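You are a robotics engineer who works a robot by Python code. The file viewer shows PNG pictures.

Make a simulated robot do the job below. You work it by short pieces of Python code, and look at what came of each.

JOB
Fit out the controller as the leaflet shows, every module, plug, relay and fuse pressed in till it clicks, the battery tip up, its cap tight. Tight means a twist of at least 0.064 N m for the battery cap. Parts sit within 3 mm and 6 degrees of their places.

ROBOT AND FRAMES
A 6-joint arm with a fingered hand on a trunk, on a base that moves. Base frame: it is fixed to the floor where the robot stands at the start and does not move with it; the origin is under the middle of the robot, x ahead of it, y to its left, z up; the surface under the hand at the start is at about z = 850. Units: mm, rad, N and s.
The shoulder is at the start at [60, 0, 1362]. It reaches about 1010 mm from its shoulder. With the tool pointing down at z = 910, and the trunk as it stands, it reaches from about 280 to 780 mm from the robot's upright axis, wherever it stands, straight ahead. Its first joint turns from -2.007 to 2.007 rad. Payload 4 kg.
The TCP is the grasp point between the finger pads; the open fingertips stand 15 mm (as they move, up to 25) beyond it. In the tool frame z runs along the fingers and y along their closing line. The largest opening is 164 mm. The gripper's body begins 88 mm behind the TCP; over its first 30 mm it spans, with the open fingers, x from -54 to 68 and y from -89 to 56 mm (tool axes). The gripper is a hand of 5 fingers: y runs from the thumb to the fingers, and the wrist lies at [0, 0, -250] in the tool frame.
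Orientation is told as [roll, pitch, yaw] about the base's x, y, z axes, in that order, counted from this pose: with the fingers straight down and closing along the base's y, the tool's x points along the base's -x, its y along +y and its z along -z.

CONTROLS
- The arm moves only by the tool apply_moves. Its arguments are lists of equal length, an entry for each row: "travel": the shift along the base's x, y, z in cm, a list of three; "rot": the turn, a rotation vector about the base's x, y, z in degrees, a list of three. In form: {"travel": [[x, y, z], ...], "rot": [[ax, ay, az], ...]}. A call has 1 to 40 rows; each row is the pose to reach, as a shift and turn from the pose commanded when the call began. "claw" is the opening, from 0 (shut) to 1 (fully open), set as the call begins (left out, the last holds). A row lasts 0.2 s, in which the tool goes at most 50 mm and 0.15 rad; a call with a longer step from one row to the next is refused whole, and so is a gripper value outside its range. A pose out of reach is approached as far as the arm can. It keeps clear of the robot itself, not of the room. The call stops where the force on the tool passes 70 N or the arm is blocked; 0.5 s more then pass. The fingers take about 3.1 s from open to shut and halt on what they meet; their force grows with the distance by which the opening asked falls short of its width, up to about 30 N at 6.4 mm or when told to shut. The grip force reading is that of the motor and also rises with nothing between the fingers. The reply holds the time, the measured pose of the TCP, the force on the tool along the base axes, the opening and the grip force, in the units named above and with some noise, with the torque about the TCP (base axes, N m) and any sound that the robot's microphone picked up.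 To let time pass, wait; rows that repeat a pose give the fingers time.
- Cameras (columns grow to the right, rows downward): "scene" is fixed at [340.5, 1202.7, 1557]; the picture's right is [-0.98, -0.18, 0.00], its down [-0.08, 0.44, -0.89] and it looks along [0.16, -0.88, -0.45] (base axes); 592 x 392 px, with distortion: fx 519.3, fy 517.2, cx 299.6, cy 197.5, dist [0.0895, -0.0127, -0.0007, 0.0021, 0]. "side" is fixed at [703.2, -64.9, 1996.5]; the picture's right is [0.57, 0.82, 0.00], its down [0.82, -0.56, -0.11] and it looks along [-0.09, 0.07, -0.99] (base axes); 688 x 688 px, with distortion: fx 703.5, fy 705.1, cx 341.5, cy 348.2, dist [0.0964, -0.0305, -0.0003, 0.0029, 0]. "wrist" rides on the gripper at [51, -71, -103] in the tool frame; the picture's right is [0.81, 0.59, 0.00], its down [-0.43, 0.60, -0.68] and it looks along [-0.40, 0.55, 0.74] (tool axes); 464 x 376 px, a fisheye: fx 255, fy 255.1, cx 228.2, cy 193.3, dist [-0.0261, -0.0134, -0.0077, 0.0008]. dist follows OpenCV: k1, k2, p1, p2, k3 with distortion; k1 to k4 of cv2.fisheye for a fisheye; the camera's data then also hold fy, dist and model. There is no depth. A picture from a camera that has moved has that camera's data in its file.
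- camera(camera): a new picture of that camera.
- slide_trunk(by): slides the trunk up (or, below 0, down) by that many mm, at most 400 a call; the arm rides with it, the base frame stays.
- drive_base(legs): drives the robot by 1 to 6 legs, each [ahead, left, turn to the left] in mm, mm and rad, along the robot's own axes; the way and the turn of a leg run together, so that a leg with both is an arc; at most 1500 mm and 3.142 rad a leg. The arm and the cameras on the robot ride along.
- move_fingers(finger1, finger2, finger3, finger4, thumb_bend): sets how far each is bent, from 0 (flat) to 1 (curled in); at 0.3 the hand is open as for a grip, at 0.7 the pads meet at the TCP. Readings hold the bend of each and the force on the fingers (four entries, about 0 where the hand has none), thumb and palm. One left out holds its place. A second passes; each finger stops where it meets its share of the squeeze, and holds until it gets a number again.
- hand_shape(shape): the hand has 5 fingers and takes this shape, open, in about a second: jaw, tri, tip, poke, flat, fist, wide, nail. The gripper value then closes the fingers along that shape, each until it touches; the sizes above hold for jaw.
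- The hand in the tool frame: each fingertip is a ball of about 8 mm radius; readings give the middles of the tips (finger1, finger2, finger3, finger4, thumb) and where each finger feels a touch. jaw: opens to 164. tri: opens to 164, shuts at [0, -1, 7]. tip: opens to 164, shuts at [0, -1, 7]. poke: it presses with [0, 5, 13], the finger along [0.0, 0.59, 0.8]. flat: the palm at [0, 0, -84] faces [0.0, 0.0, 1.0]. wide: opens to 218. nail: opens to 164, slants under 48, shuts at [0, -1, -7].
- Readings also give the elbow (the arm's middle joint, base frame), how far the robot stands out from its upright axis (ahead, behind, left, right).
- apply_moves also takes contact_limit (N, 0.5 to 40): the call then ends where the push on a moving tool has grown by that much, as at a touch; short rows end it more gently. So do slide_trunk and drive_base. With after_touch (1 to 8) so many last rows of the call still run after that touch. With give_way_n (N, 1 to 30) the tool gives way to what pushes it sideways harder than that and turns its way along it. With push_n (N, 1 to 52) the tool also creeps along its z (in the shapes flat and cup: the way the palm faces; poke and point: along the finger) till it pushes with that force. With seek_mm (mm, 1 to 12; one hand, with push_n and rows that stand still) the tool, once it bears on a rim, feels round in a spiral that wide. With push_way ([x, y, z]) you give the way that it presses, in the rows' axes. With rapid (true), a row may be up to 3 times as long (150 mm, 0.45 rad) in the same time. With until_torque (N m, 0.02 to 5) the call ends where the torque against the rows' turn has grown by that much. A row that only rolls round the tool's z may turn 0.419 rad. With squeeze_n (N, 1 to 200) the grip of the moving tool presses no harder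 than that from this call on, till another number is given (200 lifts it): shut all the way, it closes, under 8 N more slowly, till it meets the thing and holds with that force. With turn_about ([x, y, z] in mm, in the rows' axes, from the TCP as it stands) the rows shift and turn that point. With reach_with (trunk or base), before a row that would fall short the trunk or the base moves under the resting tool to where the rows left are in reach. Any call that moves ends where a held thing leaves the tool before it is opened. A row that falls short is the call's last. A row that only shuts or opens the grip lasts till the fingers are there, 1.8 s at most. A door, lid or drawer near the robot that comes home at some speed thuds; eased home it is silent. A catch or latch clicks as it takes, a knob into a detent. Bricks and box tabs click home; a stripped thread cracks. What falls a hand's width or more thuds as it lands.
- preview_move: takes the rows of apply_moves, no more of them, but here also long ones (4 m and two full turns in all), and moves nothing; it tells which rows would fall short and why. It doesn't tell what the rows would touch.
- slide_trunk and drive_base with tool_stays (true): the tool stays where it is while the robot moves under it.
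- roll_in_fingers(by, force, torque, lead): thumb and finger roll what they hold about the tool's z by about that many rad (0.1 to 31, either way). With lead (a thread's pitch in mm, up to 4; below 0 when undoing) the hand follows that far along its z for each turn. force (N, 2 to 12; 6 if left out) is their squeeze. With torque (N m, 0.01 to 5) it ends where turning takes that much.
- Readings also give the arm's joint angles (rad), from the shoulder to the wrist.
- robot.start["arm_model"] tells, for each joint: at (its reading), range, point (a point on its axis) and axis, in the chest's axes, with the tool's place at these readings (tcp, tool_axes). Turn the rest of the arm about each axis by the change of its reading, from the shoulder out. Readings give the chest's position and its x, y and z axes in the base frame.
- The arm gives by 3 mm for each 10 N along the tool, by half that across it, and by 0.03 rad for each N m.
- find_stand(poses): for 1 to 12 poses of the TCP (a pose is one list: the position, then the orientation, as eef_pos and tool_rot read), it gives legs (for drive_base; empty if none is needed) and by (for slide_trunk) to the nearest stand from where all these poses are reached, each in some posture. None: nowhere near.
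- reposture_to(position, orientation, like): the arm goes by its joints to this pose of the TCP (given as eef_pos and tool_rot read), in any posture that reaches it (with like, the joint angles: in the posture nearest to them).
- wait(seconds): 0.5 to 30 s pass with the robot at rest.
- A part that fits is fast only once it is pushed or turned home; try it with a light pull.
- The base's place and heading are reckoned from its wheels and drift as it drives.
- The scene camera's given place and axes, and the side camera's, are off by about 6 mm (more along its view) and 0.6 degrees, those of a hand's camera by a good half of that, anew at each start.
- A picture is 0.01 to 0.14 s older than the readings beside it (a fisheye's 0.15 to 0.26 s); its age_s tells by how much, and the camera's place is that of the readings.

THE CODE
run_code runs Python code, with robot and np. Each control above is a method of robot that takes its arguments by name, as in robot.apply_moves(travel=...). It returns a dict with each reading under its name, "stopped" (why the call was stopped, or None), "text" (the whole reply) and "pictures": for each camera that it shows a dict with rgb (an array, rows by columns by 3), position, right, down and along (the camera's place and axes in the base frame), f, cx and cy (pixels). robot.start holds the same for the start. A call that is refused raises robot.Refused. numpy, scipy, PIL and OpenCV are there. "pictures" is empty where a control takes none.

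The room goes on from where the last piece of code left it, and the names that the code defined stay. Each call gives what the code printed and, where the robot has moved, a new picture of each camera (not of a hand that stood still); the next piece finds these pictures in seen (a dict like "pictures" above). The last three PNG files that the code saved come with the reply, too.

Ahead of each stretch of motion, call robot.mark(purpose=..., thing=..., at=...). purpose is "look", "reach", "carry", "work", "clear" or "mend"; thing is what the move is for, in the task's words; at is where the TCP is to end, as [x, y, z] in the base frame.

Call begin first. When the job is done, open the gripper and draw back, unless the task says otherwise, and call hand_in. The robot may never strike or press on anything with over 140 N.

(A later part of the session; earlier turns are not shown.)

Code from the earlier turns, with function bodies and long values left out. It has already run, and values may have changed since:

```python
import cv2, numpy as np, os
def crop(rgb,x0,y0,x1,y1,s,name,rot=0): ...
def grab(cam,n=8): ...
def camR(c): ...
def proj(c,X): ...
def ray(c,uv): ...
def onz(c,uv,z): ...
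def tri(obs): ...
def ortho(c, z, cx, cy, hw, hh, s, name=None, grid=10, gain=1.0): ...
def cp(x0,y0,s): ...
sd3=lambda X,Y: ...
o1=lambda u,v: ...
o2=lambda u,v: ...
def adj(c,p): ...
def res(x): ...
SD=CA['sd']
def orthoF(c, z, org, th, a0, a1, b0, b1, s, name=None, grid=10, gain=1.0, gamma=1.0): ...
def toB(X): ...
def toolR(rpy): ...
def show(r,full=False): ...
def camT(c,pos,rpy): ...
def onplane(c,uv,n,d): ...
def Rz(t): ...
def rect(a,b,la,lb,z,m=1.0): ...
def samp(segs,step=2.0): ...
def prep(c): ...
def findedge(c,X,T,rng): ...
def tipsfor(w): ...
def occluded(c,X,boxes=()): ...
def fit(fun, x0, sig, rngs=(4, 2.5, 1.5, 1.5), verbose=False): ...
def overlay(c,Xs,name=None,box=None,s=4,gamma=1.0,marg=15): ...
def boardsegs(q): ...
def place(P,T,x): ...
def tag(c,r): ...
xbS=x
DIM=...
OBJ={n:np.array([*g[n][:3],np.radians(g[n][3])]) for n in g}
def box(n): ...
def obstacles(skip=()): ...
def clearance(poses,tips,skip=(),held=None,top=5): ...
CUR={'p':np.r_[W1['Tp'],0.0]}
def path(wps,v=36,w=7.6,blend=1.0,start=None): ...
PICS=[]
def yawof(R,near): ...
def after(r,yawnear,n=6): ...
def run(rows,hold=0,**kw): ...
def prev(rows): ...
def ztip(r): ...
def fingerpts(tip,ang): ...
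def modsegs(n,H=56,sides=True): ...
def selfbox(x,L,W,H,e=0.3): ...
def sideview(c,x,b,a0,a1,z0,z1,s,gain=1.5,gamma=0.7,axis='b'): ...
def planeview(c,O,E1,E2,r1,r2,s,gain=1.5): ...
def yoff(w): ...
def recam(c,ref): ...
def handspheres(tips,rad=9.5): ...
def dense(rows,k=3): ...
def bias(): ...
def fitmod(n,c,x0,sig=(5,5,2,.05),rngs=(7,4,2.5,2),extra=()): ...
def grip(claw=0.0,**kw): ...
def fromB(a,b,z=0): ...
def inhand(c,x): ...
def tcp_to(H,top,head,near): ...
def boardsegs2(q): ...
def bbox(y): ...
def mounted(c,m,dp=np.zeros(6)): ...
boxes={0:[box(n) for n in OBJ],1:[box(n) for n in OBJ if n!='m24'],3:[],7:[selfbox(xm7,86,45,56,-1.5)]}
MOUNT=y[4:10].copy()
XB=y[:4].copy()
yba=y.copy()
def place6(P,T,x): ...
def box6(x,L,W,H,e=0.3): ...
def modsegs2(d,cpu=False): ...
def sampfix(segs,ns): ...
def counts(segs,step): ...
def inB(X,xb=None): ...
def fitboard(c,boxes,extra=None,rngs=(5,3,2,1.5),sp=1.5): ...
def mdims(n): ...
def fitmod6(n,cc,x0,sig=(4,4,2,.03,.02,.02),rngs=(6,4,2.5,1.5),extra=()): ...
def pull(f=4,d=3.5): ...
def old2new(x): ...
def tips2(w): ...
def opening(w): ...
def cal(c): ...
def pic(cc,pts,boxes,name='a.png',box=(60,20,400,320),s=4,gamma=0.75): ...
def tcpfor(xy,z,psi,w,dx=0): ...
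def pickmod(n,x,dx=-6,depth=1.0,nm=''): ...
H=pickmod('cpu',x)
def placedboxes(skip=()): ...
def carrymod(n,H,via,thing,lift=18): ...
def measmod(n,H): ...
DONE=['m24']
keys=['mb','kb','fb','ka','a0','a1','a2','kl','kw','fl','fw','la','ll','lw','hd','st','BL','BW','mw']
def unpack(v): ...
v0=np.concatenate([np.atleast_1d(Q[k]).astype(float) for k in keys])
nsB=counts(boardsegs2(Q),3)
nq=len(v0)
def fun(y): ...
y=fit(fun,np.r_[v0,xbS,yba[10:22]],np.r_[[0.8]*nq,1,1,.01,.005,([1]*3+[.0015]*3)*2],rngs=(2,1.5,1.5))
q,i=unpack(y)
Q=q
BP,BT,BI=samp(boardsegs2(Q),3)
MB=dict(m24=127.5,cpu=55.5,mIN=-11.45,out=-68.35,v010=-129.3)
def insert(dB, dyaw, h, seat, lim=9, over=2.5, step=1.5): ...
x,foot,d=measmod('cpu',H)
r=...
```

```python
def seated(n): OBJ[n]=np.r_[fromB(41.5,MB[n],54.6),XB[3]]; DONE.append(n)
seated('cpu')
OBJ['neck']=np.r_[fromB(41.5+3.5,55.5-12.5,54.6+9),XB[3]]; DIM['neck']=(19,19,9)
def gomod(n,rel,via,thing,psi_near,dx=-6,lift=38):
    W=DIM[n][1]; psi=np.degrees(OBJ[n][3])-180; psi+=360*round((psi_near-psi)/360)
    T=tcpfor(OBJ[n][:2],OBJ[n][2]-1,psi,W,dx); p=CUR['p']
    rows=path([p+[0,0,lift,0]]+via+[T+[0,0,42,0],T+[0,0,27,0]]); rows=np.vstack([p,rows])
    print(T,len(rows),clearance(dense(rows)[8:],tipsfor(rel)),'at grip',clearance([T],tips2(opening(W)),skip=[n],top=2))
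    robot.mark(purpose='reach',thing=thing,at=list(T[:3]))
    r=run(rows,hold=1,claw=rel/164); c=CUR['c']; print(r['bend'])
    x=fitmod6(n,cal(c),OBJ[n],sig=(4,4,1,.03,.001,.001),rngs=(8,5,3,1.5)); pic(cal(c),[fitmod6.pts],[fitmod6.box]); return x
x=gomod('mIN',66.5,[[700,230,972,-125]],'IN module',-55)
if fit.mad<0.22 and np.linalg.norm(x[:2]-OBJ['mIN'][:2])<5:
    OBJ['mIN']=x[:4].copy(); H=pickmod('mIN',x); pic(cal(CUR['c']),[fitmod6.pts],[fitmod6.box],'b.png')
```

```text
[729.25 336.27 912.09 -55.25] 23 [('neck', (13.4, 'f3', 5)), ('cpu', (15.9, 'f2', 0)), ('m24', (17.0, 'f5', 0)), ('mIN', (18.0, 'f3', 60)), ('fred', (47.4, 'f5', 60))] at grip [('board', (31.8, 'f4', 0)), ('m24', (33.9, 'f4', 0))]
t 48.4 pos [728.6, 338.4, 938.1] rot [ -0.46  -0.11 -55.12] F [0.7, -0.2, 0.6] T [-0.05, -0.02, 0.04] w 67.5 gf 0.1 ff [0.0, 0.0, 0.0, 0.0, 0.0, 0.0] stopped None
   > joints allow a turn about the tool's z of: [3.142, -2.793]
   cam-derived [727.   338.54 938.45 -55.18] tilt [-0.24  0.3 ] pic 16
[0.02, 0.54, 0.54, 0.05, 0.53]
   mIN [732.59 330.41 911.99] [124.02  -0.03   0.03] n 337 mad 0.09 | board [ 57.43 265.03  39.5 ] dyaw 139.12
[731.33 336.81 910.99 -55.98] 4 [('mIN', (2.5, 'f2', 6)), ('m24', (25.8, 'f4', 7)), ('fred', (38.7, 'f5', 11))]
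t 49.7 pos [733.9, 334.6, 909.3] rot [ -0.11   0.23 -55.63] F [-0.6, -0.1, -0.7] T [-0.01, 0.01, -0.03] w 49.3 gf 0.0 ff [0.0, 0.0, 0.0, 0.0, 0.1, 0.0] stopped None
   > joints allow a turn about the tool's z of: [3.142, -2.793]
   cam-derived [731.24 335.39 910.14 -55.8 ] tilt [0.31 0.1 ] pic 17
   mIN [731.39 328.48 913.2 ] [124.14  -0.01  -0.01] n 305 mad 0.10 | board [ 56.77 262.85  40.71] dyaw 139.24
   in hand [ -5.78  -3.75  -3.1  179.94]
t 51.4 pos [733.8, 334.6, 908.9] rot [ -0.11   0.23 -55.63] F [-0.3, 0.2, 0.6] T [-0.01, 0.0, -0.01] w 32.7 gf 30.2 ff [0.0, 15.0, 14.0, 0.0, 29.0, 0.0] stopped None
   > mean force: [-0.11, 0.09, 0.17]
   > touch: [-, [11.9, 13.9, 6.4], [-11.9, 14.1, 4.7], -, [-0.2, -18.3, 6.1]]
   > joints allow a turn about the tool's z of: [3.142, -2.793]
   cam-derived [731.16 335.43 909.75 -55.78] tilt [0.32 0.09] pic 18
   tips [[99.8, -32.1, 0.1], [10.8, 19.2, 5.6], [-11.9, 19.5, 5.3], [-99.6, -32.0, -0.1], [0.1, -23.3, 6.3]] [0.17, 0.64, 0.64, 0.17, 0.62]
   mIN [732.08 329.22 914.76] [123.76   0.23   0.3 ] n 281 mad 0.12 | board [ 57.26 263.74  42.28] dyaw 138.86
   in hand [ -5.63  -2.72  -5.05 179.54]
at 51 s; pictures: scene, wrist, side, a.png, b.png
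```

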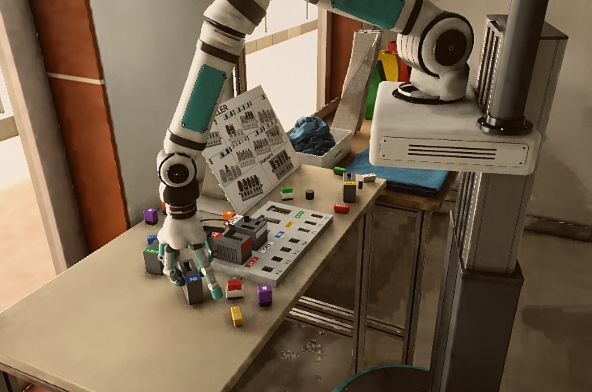

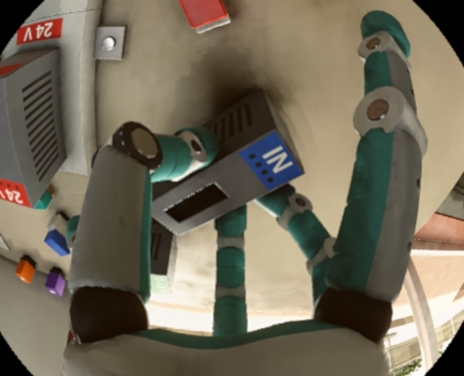

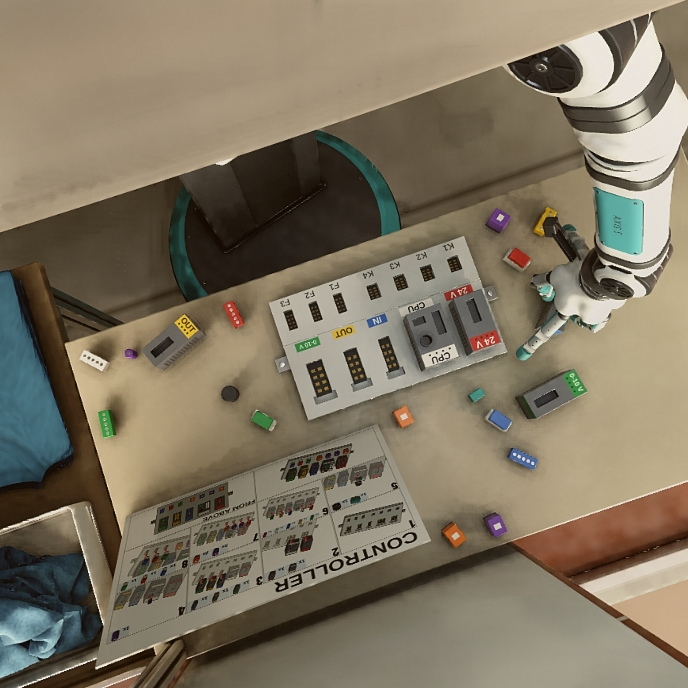

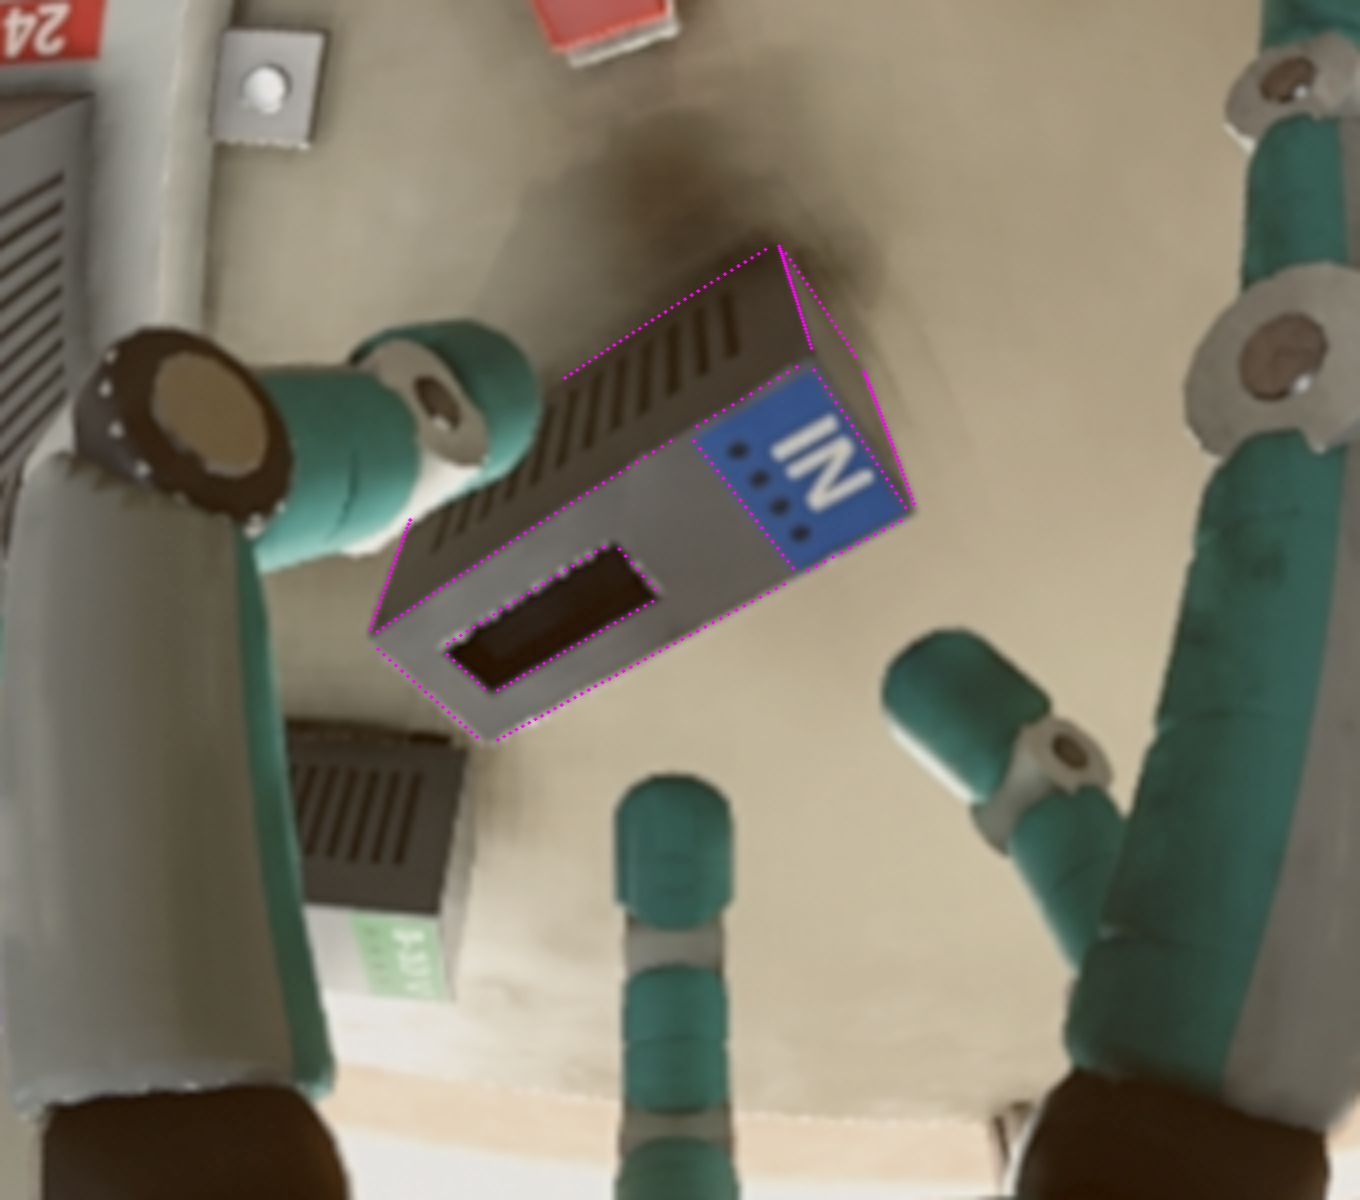

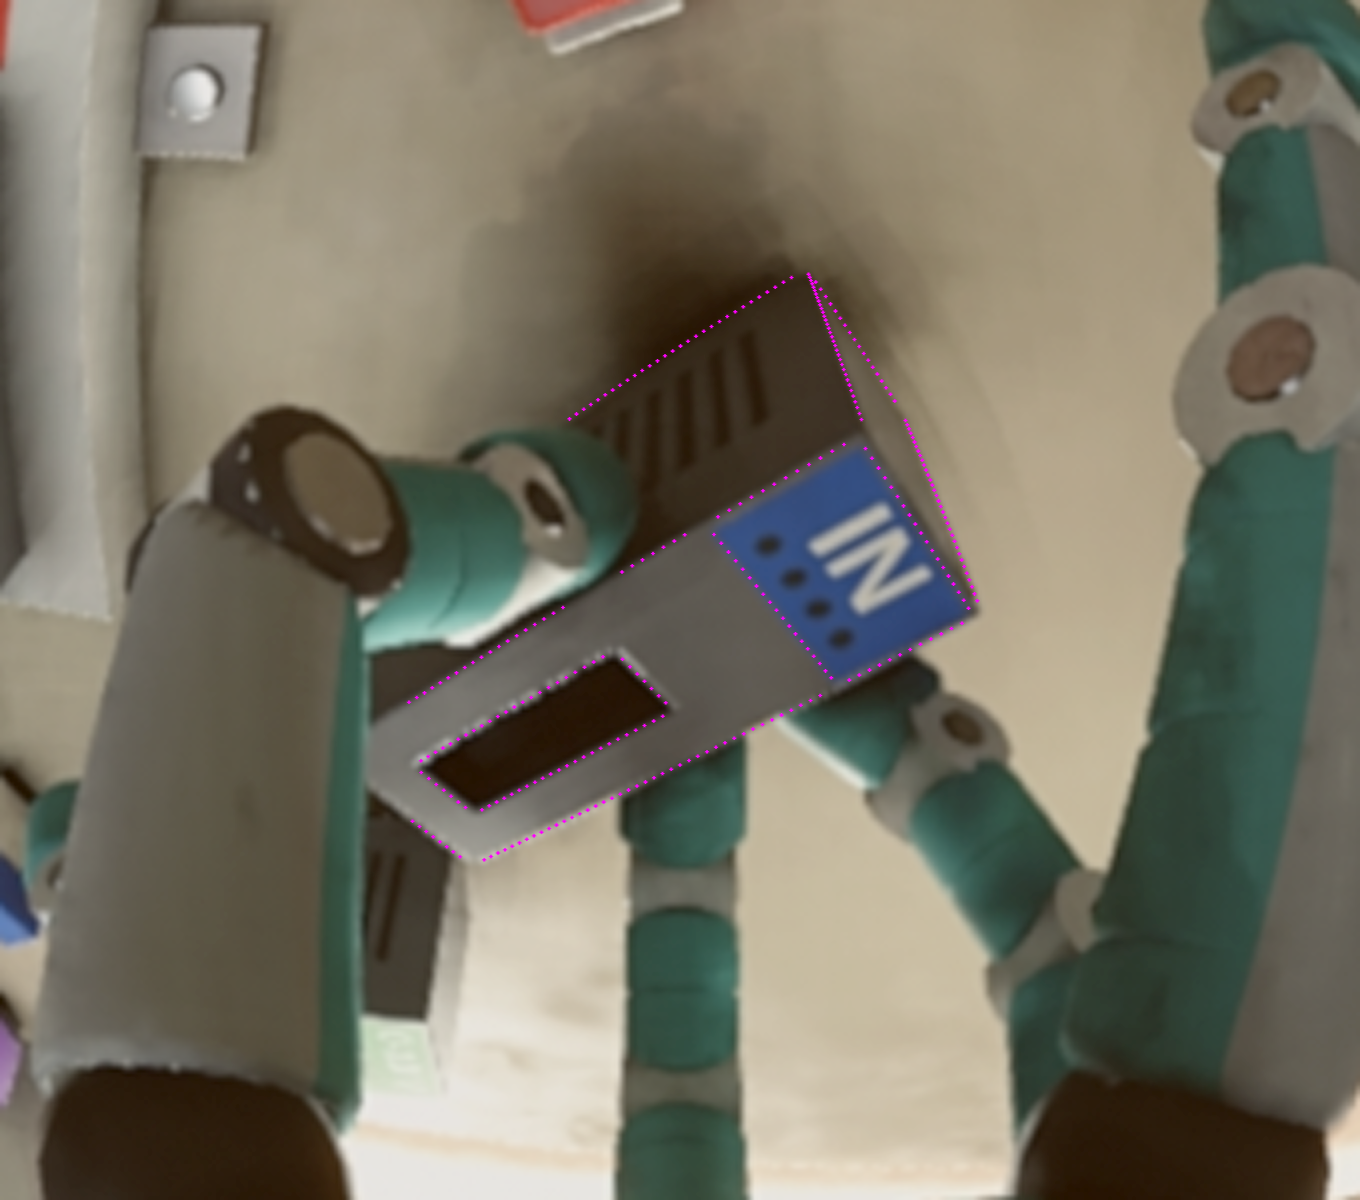

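```python
def carrymod(n,H,via,thing,lift=18,up=24):
    W=DIM[n][1]; T=tcp_to(H,fromB(41.4,MB[n],63+9),np.degrees(XB[3]),-195); p=CUR['p']
    rows=path([p+[0,0,lift,0]]+via+[T+[0,0,up,0],T])
    held=(H[:3]+[-44,-W/2,0],H[:3]+[44,W/2,63])
    cl=clearance(dense(rows)[3:],tips2(opening(W)-4),skip=[n,'table'],held=held); print(T,len(rows),cl)
    if cl[0][1][0]<4: print('NOT MOVED'); return
    robot.mark(purpose='carry',thing=thing,at=list(T[:3]-[0,0,17]))
    r=run(rows,hold=2); return measmod(n,H)
H[2]=-4.3
out=carrymod('mIN',H,[[715,285,1012,-80],[660,110,1016,-190]],'IN module',lift=45,up=55)
```

```text
[ 649.86   63.6   940.19 -194.64] 24 [('neck', (6.4, 'f5', 68)), ('cpu', (7.6, 'f5', 68)), ('board', (9.0, 'held', 68)), ('m24', (25.6, 'held', 13)), ('or1', (40.2, 'f1', 68))]
t 56.8 pos [648.4, 65.1, 939.4] rot [  0.17   0.11 165.64] F [0.9, 0.1, -1.6] T [0.0, -0.01, 0.01] w 32.5 gf 29.6 ff [0.0, 17.1, 16.3, 0.0, 33.4, 0.1] stopped None
   > mean force: [0.53, -0.07, -1.52]
   > touch: [-, [11.3, 12.6, 5.9], [-11.7, 13.4, 5.0], -, [0.1, -18.8, 5.7]]
   > joints allow a turn about the tool's z of: [1.222, -4.712]
   cam-derived [ 646.94   62.91  939.25 -194.29] tilt [-0.27 -0.1 ] pic 19
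   board fit: cam shift [ 1.79 -0.45  0.04] [ 0.   -0.23  0.04] n 457 mad 0.13
   mIN [643.88  66.74 943.26] [-14.16  -0.62  -0.53] n 267 mad 0.08 | board [ 40.46 -12.65  70.77] dyaw 0.94
   foot [ 41.2  -13.05   7.84]
at 57 s; pictures: scene, wrist, side, a.png
```

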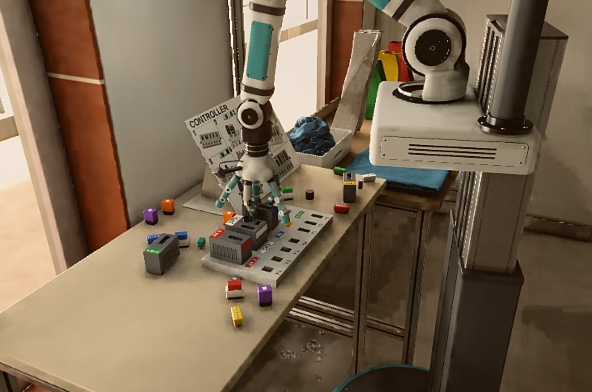

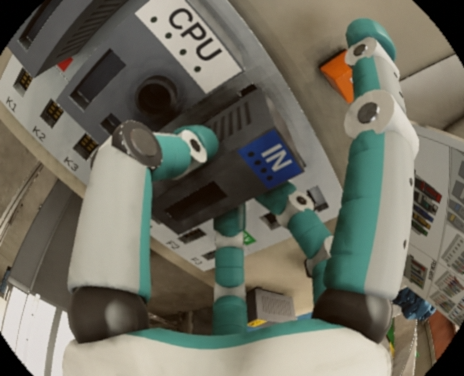

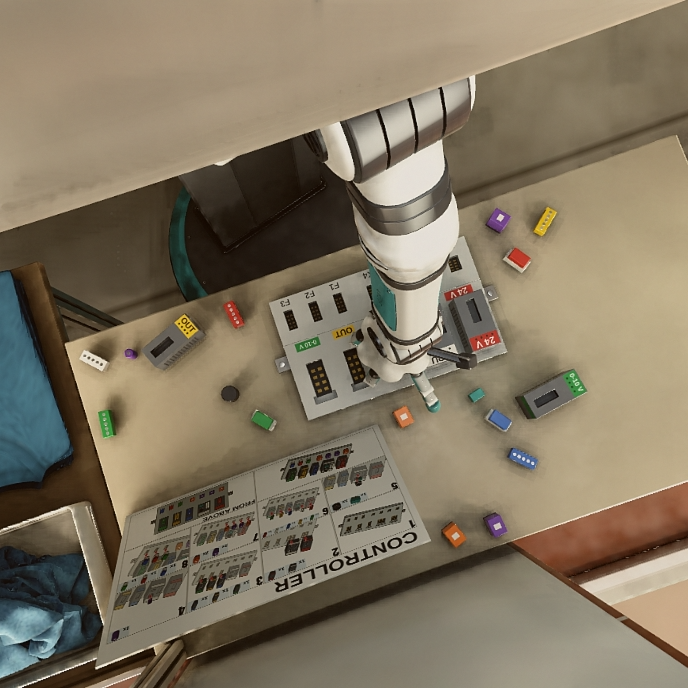

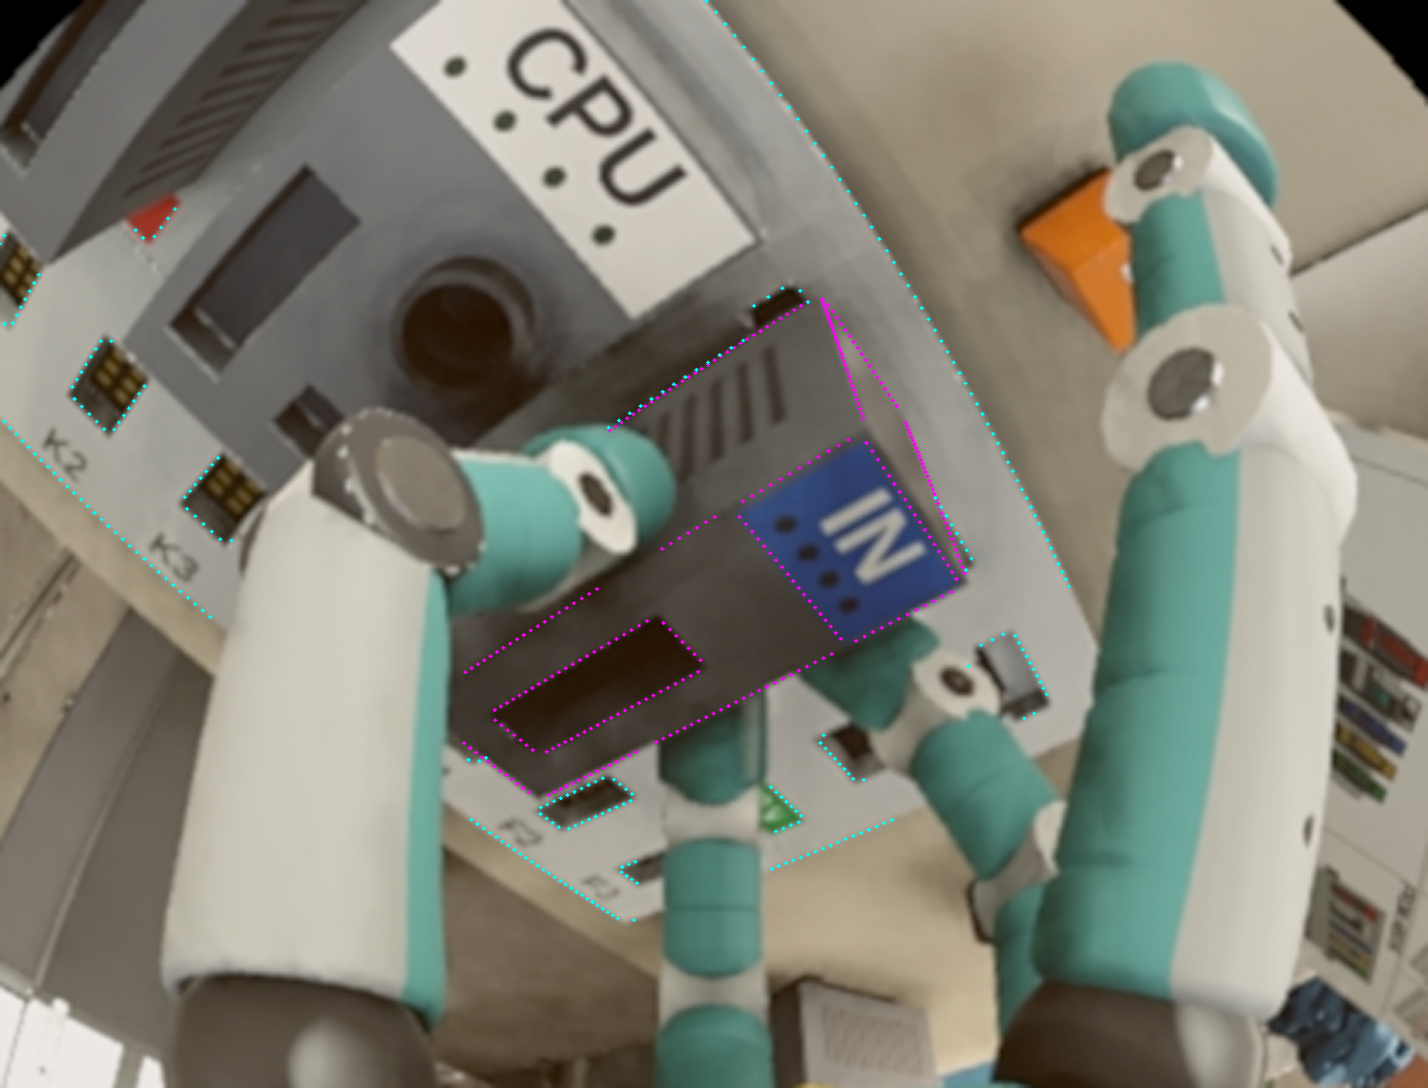

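```python
def seatmod(n,H,out,thing):
    x,foot,d=out; lag=Rz(XB[3]).T@d[:3]*0.3
    robot.mark(purpose='work',thing=thing,at=list(CUR['p'][:3]-[0,0,foot[2]+8]))
    r=insert([41.5-foot[0]+lag[0],MB[n]-foot[1]+lag[1]],-np.degrees(x[3]-XB[3])*0.8,foot[2],8.5,over=4)
    out=measmod(n,H)
    if 'snap' in r['text']: pull(3.5)
    return r,out
r,out=seatmod('mIN',H,out,'IN module')
```

```text
t 59.4 pos [651.2, 66.2, 926.6] rot [  0.17   0.06 165.01] F [-0.2, -1.3, 0.5] T [-0.12, 0.01, 0.01] w 32.9 gf 29.6 ff [0.0, 18.3, 16.8, 0.0, 33.5, 0.0] stopped stopped in row 11: the force on the tool changed by as much as was asked; the commanded pose now lies on the row's line, as far along as the tool got
   > touch: [-, [12.2, 13.1, 6.8], [-13.9, 12.1, 5.8], -, [0.4, -18.7, 5.6]]
   > joints allow a turn about the tool's z of: [1.222, -4.712]
   > stopped in row 11: the force on the tool changed by as much as was asked; the commanded pose now lies on the row's line, as far along as the tool got
   cam-derived [ 649.38   65.39  929.35 -195.02] tilt [-0.14  0.1 ] pic 20
   sunk 9.9 of 16.3 no sound
   board fit: cam shift [ 0.29 -0.87 -0.98] [-0.05 -0.2   0.01] n 443 mad 0.13
   mIN [644.61  69.66 932.53] [-15.26  -1.9   -1.12] n 267 mad 0.09 | board [40.41 -9.65 60.04] dyaw -0.16
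   foot [ 42.13 -11.36  -2.75]
at 59 s; pictures: scene, wrist, side, a.png
```

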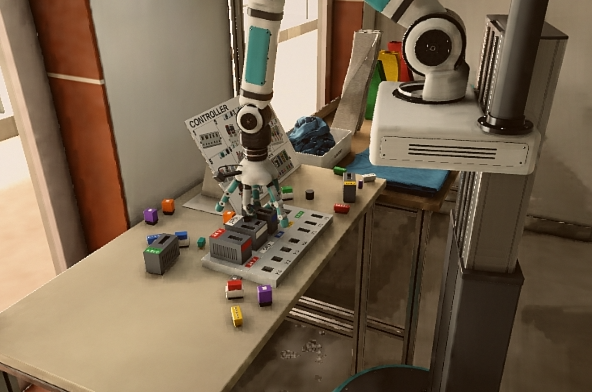

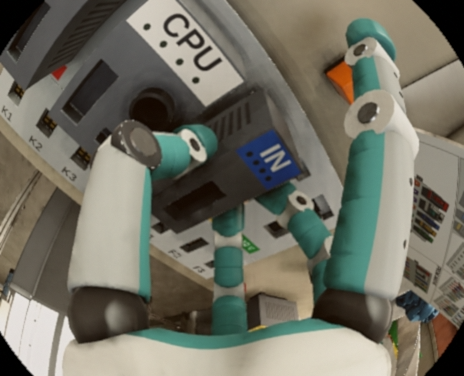

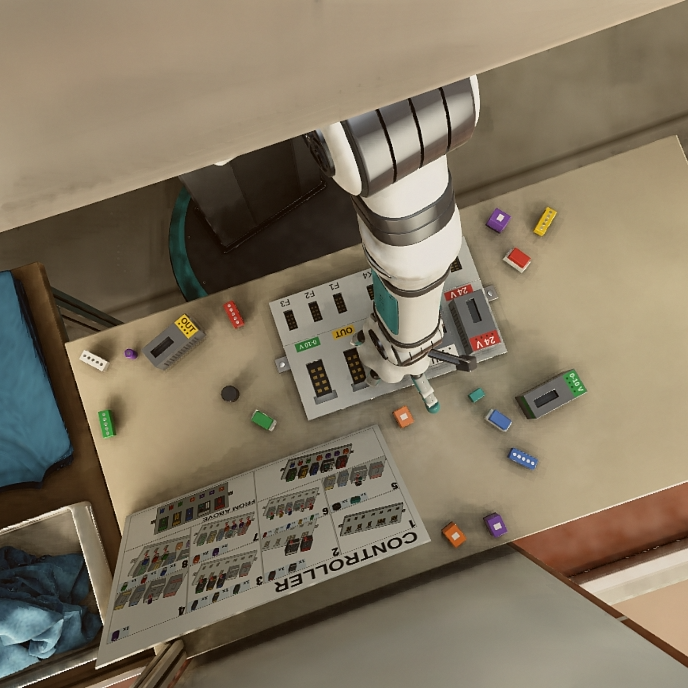

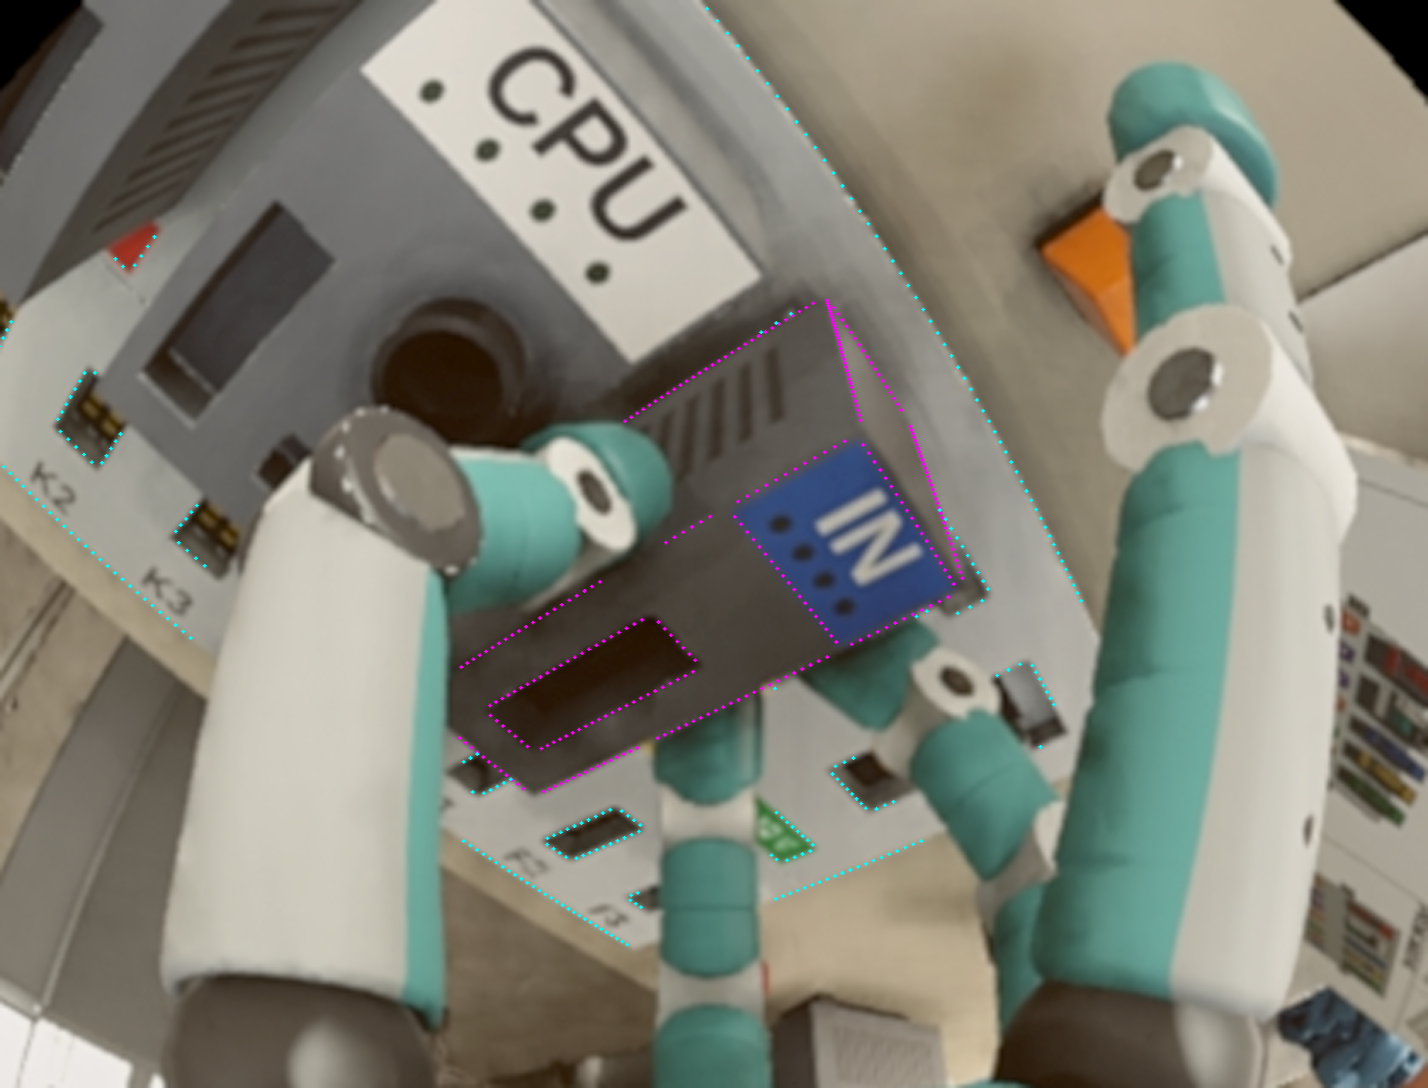

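```python
x,foot,d=out; top=inB(x)
r=insert([(41.5-top[0])*0.7,(MB['mIN']-top[1])*0.9],0,0,8.5+foot[2],lim=13,over=4.5,step=1.2)
out=measmod('mIN',H)
if 'snap' in r['text']: pull(3.5)
```

```text
t 61.2 pos [650.2, 63.9, 926.3] rot [  0.     0.   164.84] F [-1.0, 0.9, -0.1] T [0.02, 0.0, 0.03] w 32.5 gf 29.7 ff [0.0, 17.7, 16.1, 0.0, 34.2, 0.0] stopped stopped in row 6: the force on the tool changed by as much as was asked; the commanded pose now lies on the row's line, as far along as the tool got
   > touch: [-, [12.8, 11.5, 6.2], [-12.2, 11.7, 6.3], -, [-0.9, -20.2, 6.6]]
   > joints allow a turn about the tool's z of: [1.222, -4.712]
   > stopped in row 6: the force on the tool changed by as much as was asked; the commanded pose now lies on the row's line, as far along as the tool got
   cam-derived [ 649.89   64.48  926.93 -195.03] tilt [0.01 0.03] pic 21
   sunk 2.4 of 5.7 no sound
   board fit: cam shift [ 0.05 -1.46  0.02] [-0.01 -0.11 -0.01] n 497 mad 0.15
   mIN [644.93  68.27 931.07] [-15.34  -0.76  -0.43] n 248 mad 0.08 | board [ 41.09 -10.9   58.58] dyaw -0.24
   foot [ 41.76 -11.61  -4.35]
at 61 s; pictures: scene, wrist, side, a.png
```

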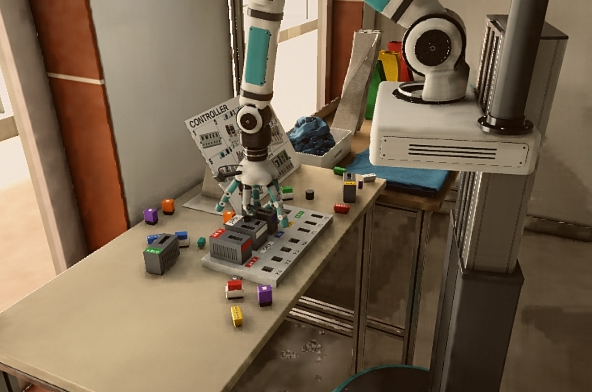

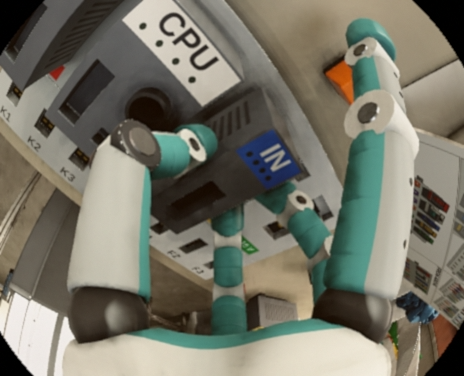

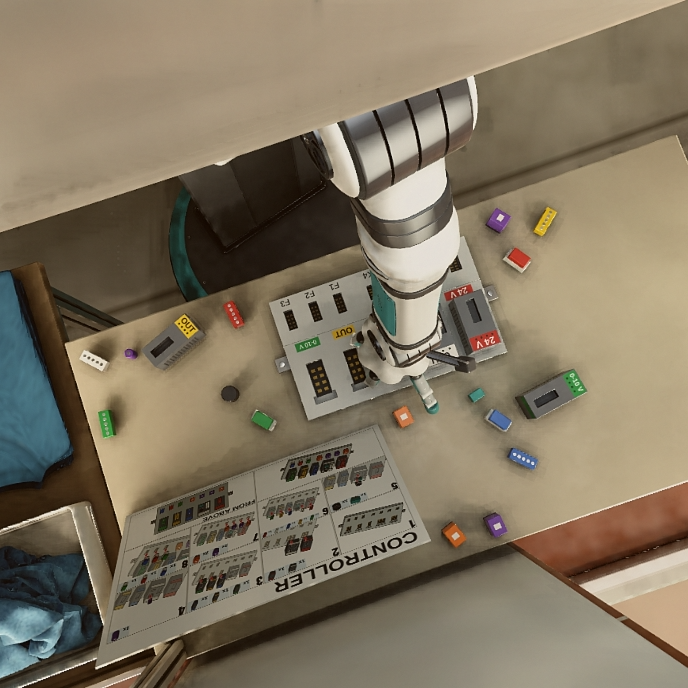

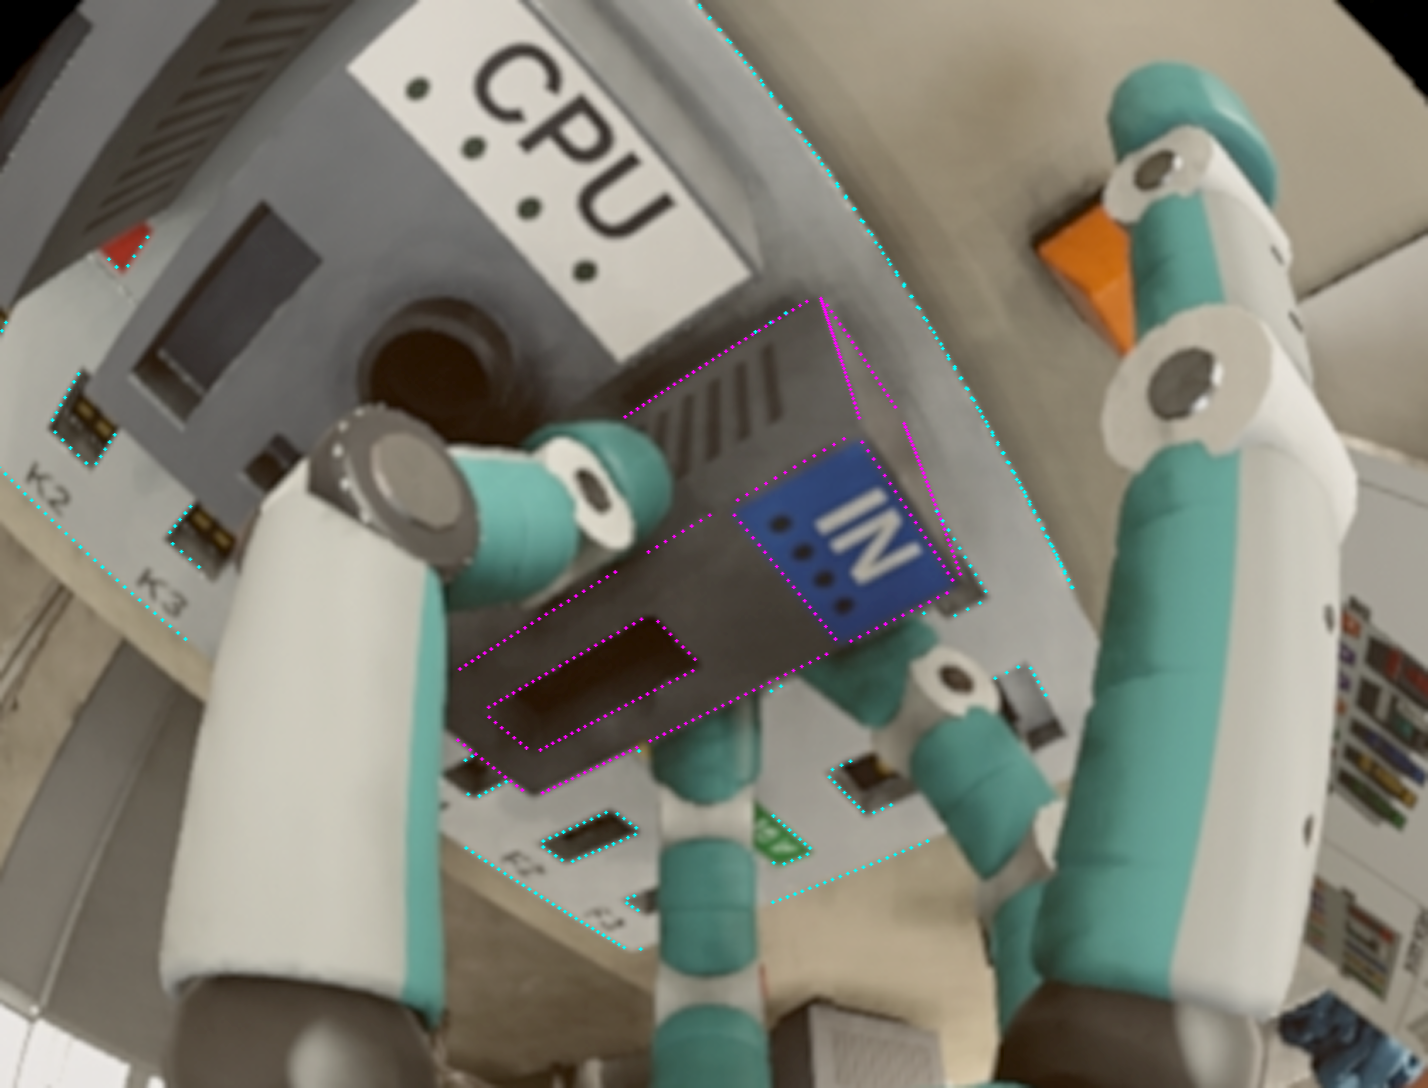

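```python
x,foot,d=out; top=inB(x)
r=insert([0.2,-0.4],0,0,4.1,lim=26,over=9,step=1.3)
out=measmod('mIN',H)
if 'snap' in r['text']: pull(3.5)
```

```text
t 63.7 pos [650.5, 63.5, 920.9] rot [ -0.17   0.11 165.01] F [-3.4, 2.4, 22.5] T [0.12, -0.01, 0.04] w 33.1 gf 29.9 ff [0.0, 16.7, 16.6, 0.0, 34.3, 0.1] stopped None
   > touch: [-, [10.2, 13.1, 6.2], [-10.8, 12.5, 6.2], -, [0.0, -19.7, 5.6]]
   > joints allow a turn about the tool's z of: [1.222, -4.712]
   > heard: snap
   cam-derived [ 650.17   63.6   922.35 -194.9 ] tilt [ 0.16 -0.17] pic 22
   sunk 4.6 of 4.1 SNAP
   board fit: cam shift [ 0.41 -0.74 -0.9 ] [-0.04 -0.09 -0.04] n 499 mad 0.15
   mIN [645.14  67.04 926.88] [-15.66   0.2   -0.08] n 256 mad 0.11 | board [ 41.6  -12.03  54.39] dyaw -0.56
   foot [ 41.62 -11.86  -8.61]
t 64.7 pos [650.6, 63.5, 921.2] rot [ -0.17   0.11 165.01] F [-1.6, 4.1, 14.4] T [0.16, -0.03, 0.05] w 33.0 gf 30.6 ff [0.0, 15.8, 15.0, 0.1, 33.5, 0.0] stopped None
   > touch: [-, [9.7, 13.2, 4.8], [-10.7, 13.1, 5.7], -, [-0.5, -18.5, 5.8]]
   > joints allow a turn about the tool's z of: [1.222, -4.712]
   cam-derived [ 650.2    63.57  922.7  -194.9 ] tilt [ 0.14 -0.13] pic 23
   rose 0.3535114934974217
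at 65 s; pictures: scene, wrist, side, a.png
```

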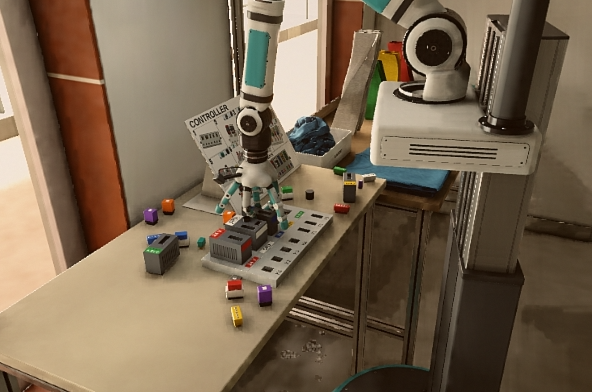

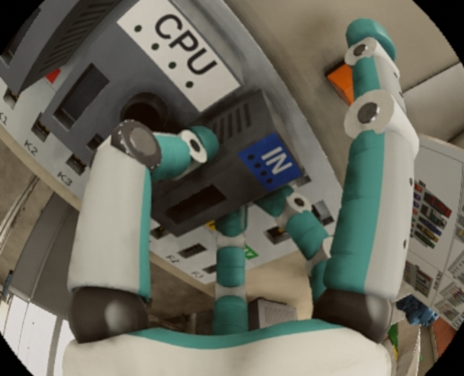

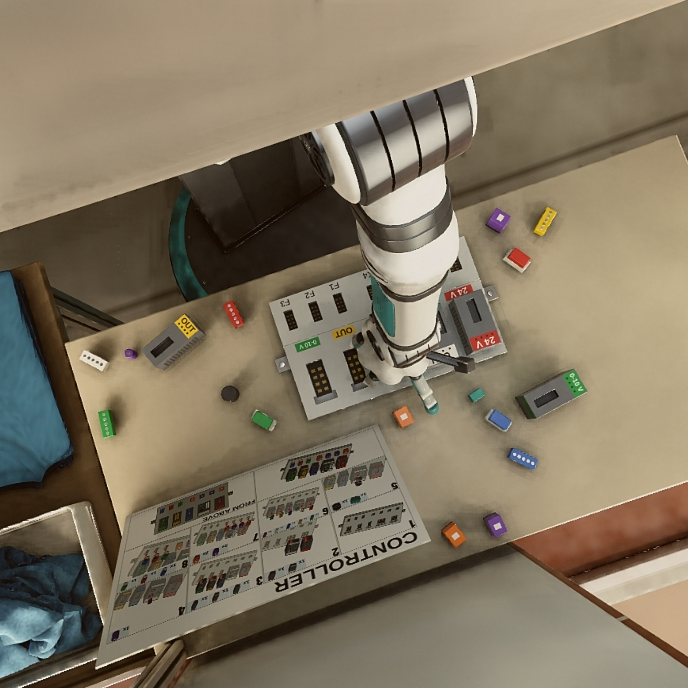

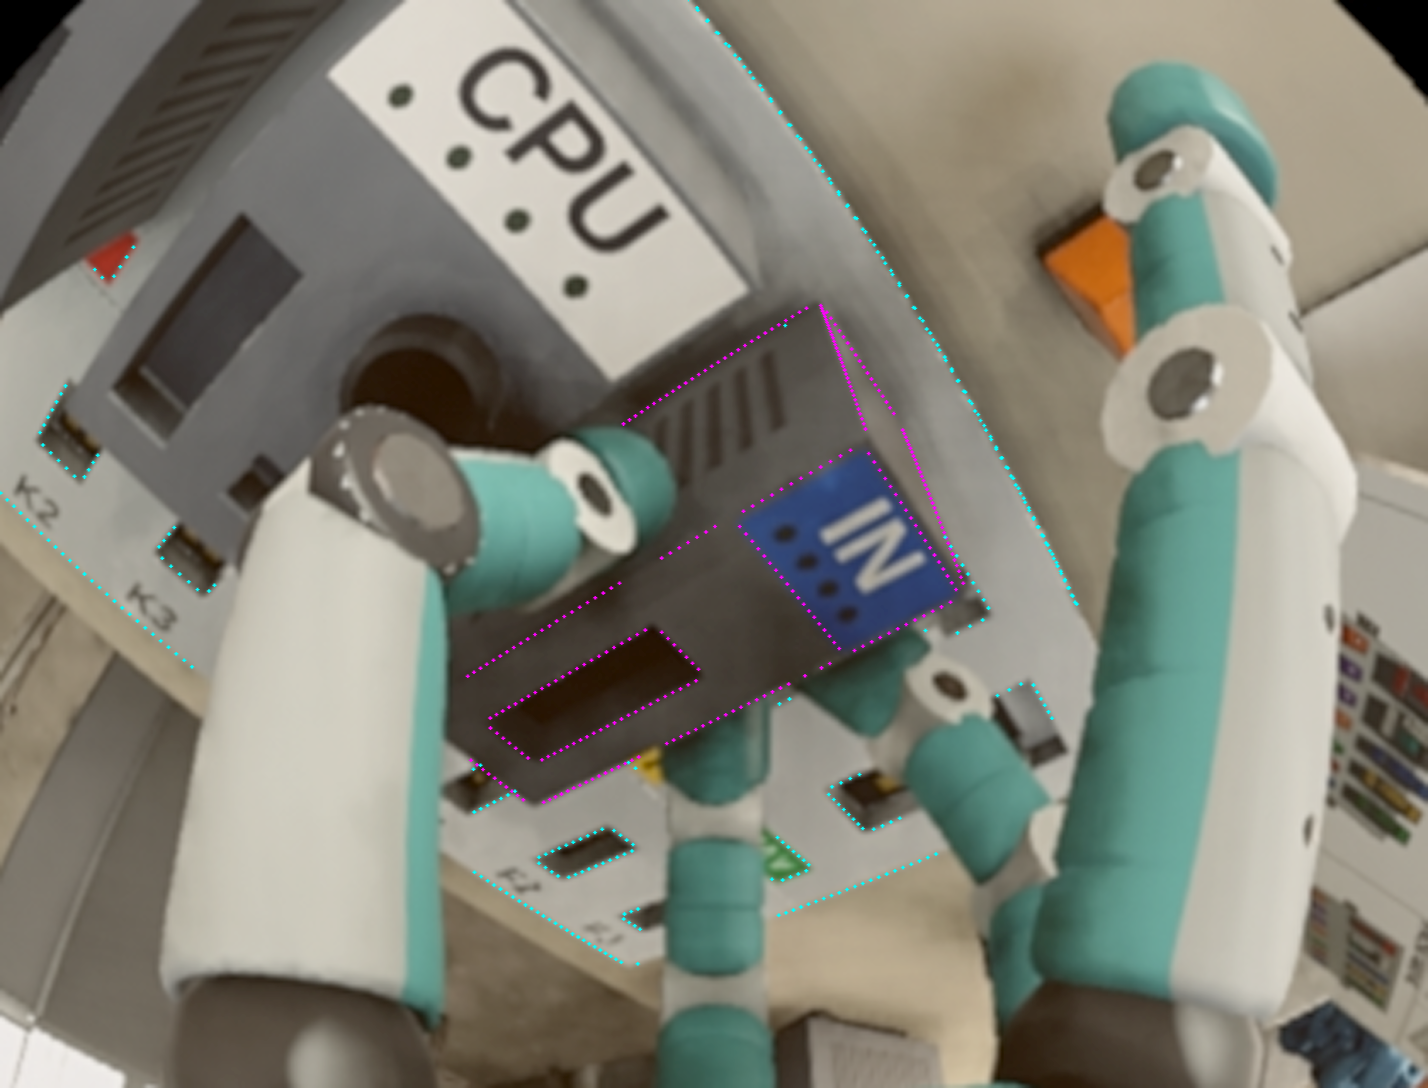

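```python
def pull(f=3.5,d=3.5):
    p=CUR['p']; z0=CUR['m'][2]; d=d+max(0,CUR['c']['rd']['contact_force'][2])*0.4; n=int(max(4,np.ceil(d/1.3)))
    r=run([p+[0,0,d*k/n,0] for k in range(1,n+1)],contact_limit=f); rose=CUR['m'][2]-z0
    held=(r['stopped'] is not None or r['contact_force'][2]<-4) and rose<1.8; print('   rose %.2f'%rose,'HOLDS' if held else 'CHECK'); return held
ok=pull()
if ok:
    seated('mIN')
    x=gomod('out',opening(32)+3,[[540,-80,972,-135]],'OUT module',-83)
```

```text
t 66.7 pos [649.7, 64.6, 922.6] rot [ -0.11   0.   164.95] F [-1.2, 0.6, -1.8] T [0.1, 0.0, 0.04] w 32.9 gf 30.3 ff [0.0, 14.4, 13.6, 0.1, 29.5, 0.0] stopped stopped in row 7: the force on the tool changed by as much as was asked; the commanded pose now lies on the row's line, as far along as the tool got
   > touch: [-, [9.8, 14.1, 5.8], [-10.7, 12.4, 5.1], -, [-0.3, -18.8, 6.2]]
   > joints allow a turn about the tool's z of: [1.222, -4.712]
   > stopped in row 7: the force on the tool changed by as much as was asked; the commanded pose now lies on the row's line, as far along as the tool got
   cam-derived [ 650.4    64.11  922.09 -195.13] tilt [ 0.19 -0.03] pic 24
   rose -0.62 HOLDS
[ 442.37 -197.87  912.09  -82.66] 19 [('out', (10.9, 'f5', 48)), ('mIN', (11.6, 'f5', 0)), ('neck', (16.6, 'f5', 0)), ('cpu', (17.9, 'f5', 0)), ('board', (65.6, 'f2', 0))] at grip [('bat', (22.5, 'f4', 0)), ('pred', (33.6, 'f1', 0))]
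t 72.2 pos [443.9, -197.4, 937.6] rot [  0.06   0.17 -82.45] F [0.4, -0.5, 0.3] T [-0.01, -0.01, 0.02] w 40.5 gf 0.1 ff [0.1, 0.1, 0.0, 0.1, 0.1, 0.0] stopped None
   > joints allow a turn about the tool's z of: [4.189, -1.92]
   cam-derived [ 442.21 -197.14  940.05  -82.45] tilt [ 0.19 -0.06] pic 25
[0.0, 0.61, 0.61, 0.0, 0.6]
   out [ 438.72 -201.72  913.98] [96.91  0.07  0.01] n 259 mad 0.15 | board [ -87.69 -325.29   41.49] dyaw 112.01
at 72 s; pictures: scene, wrist, side, a.png
```

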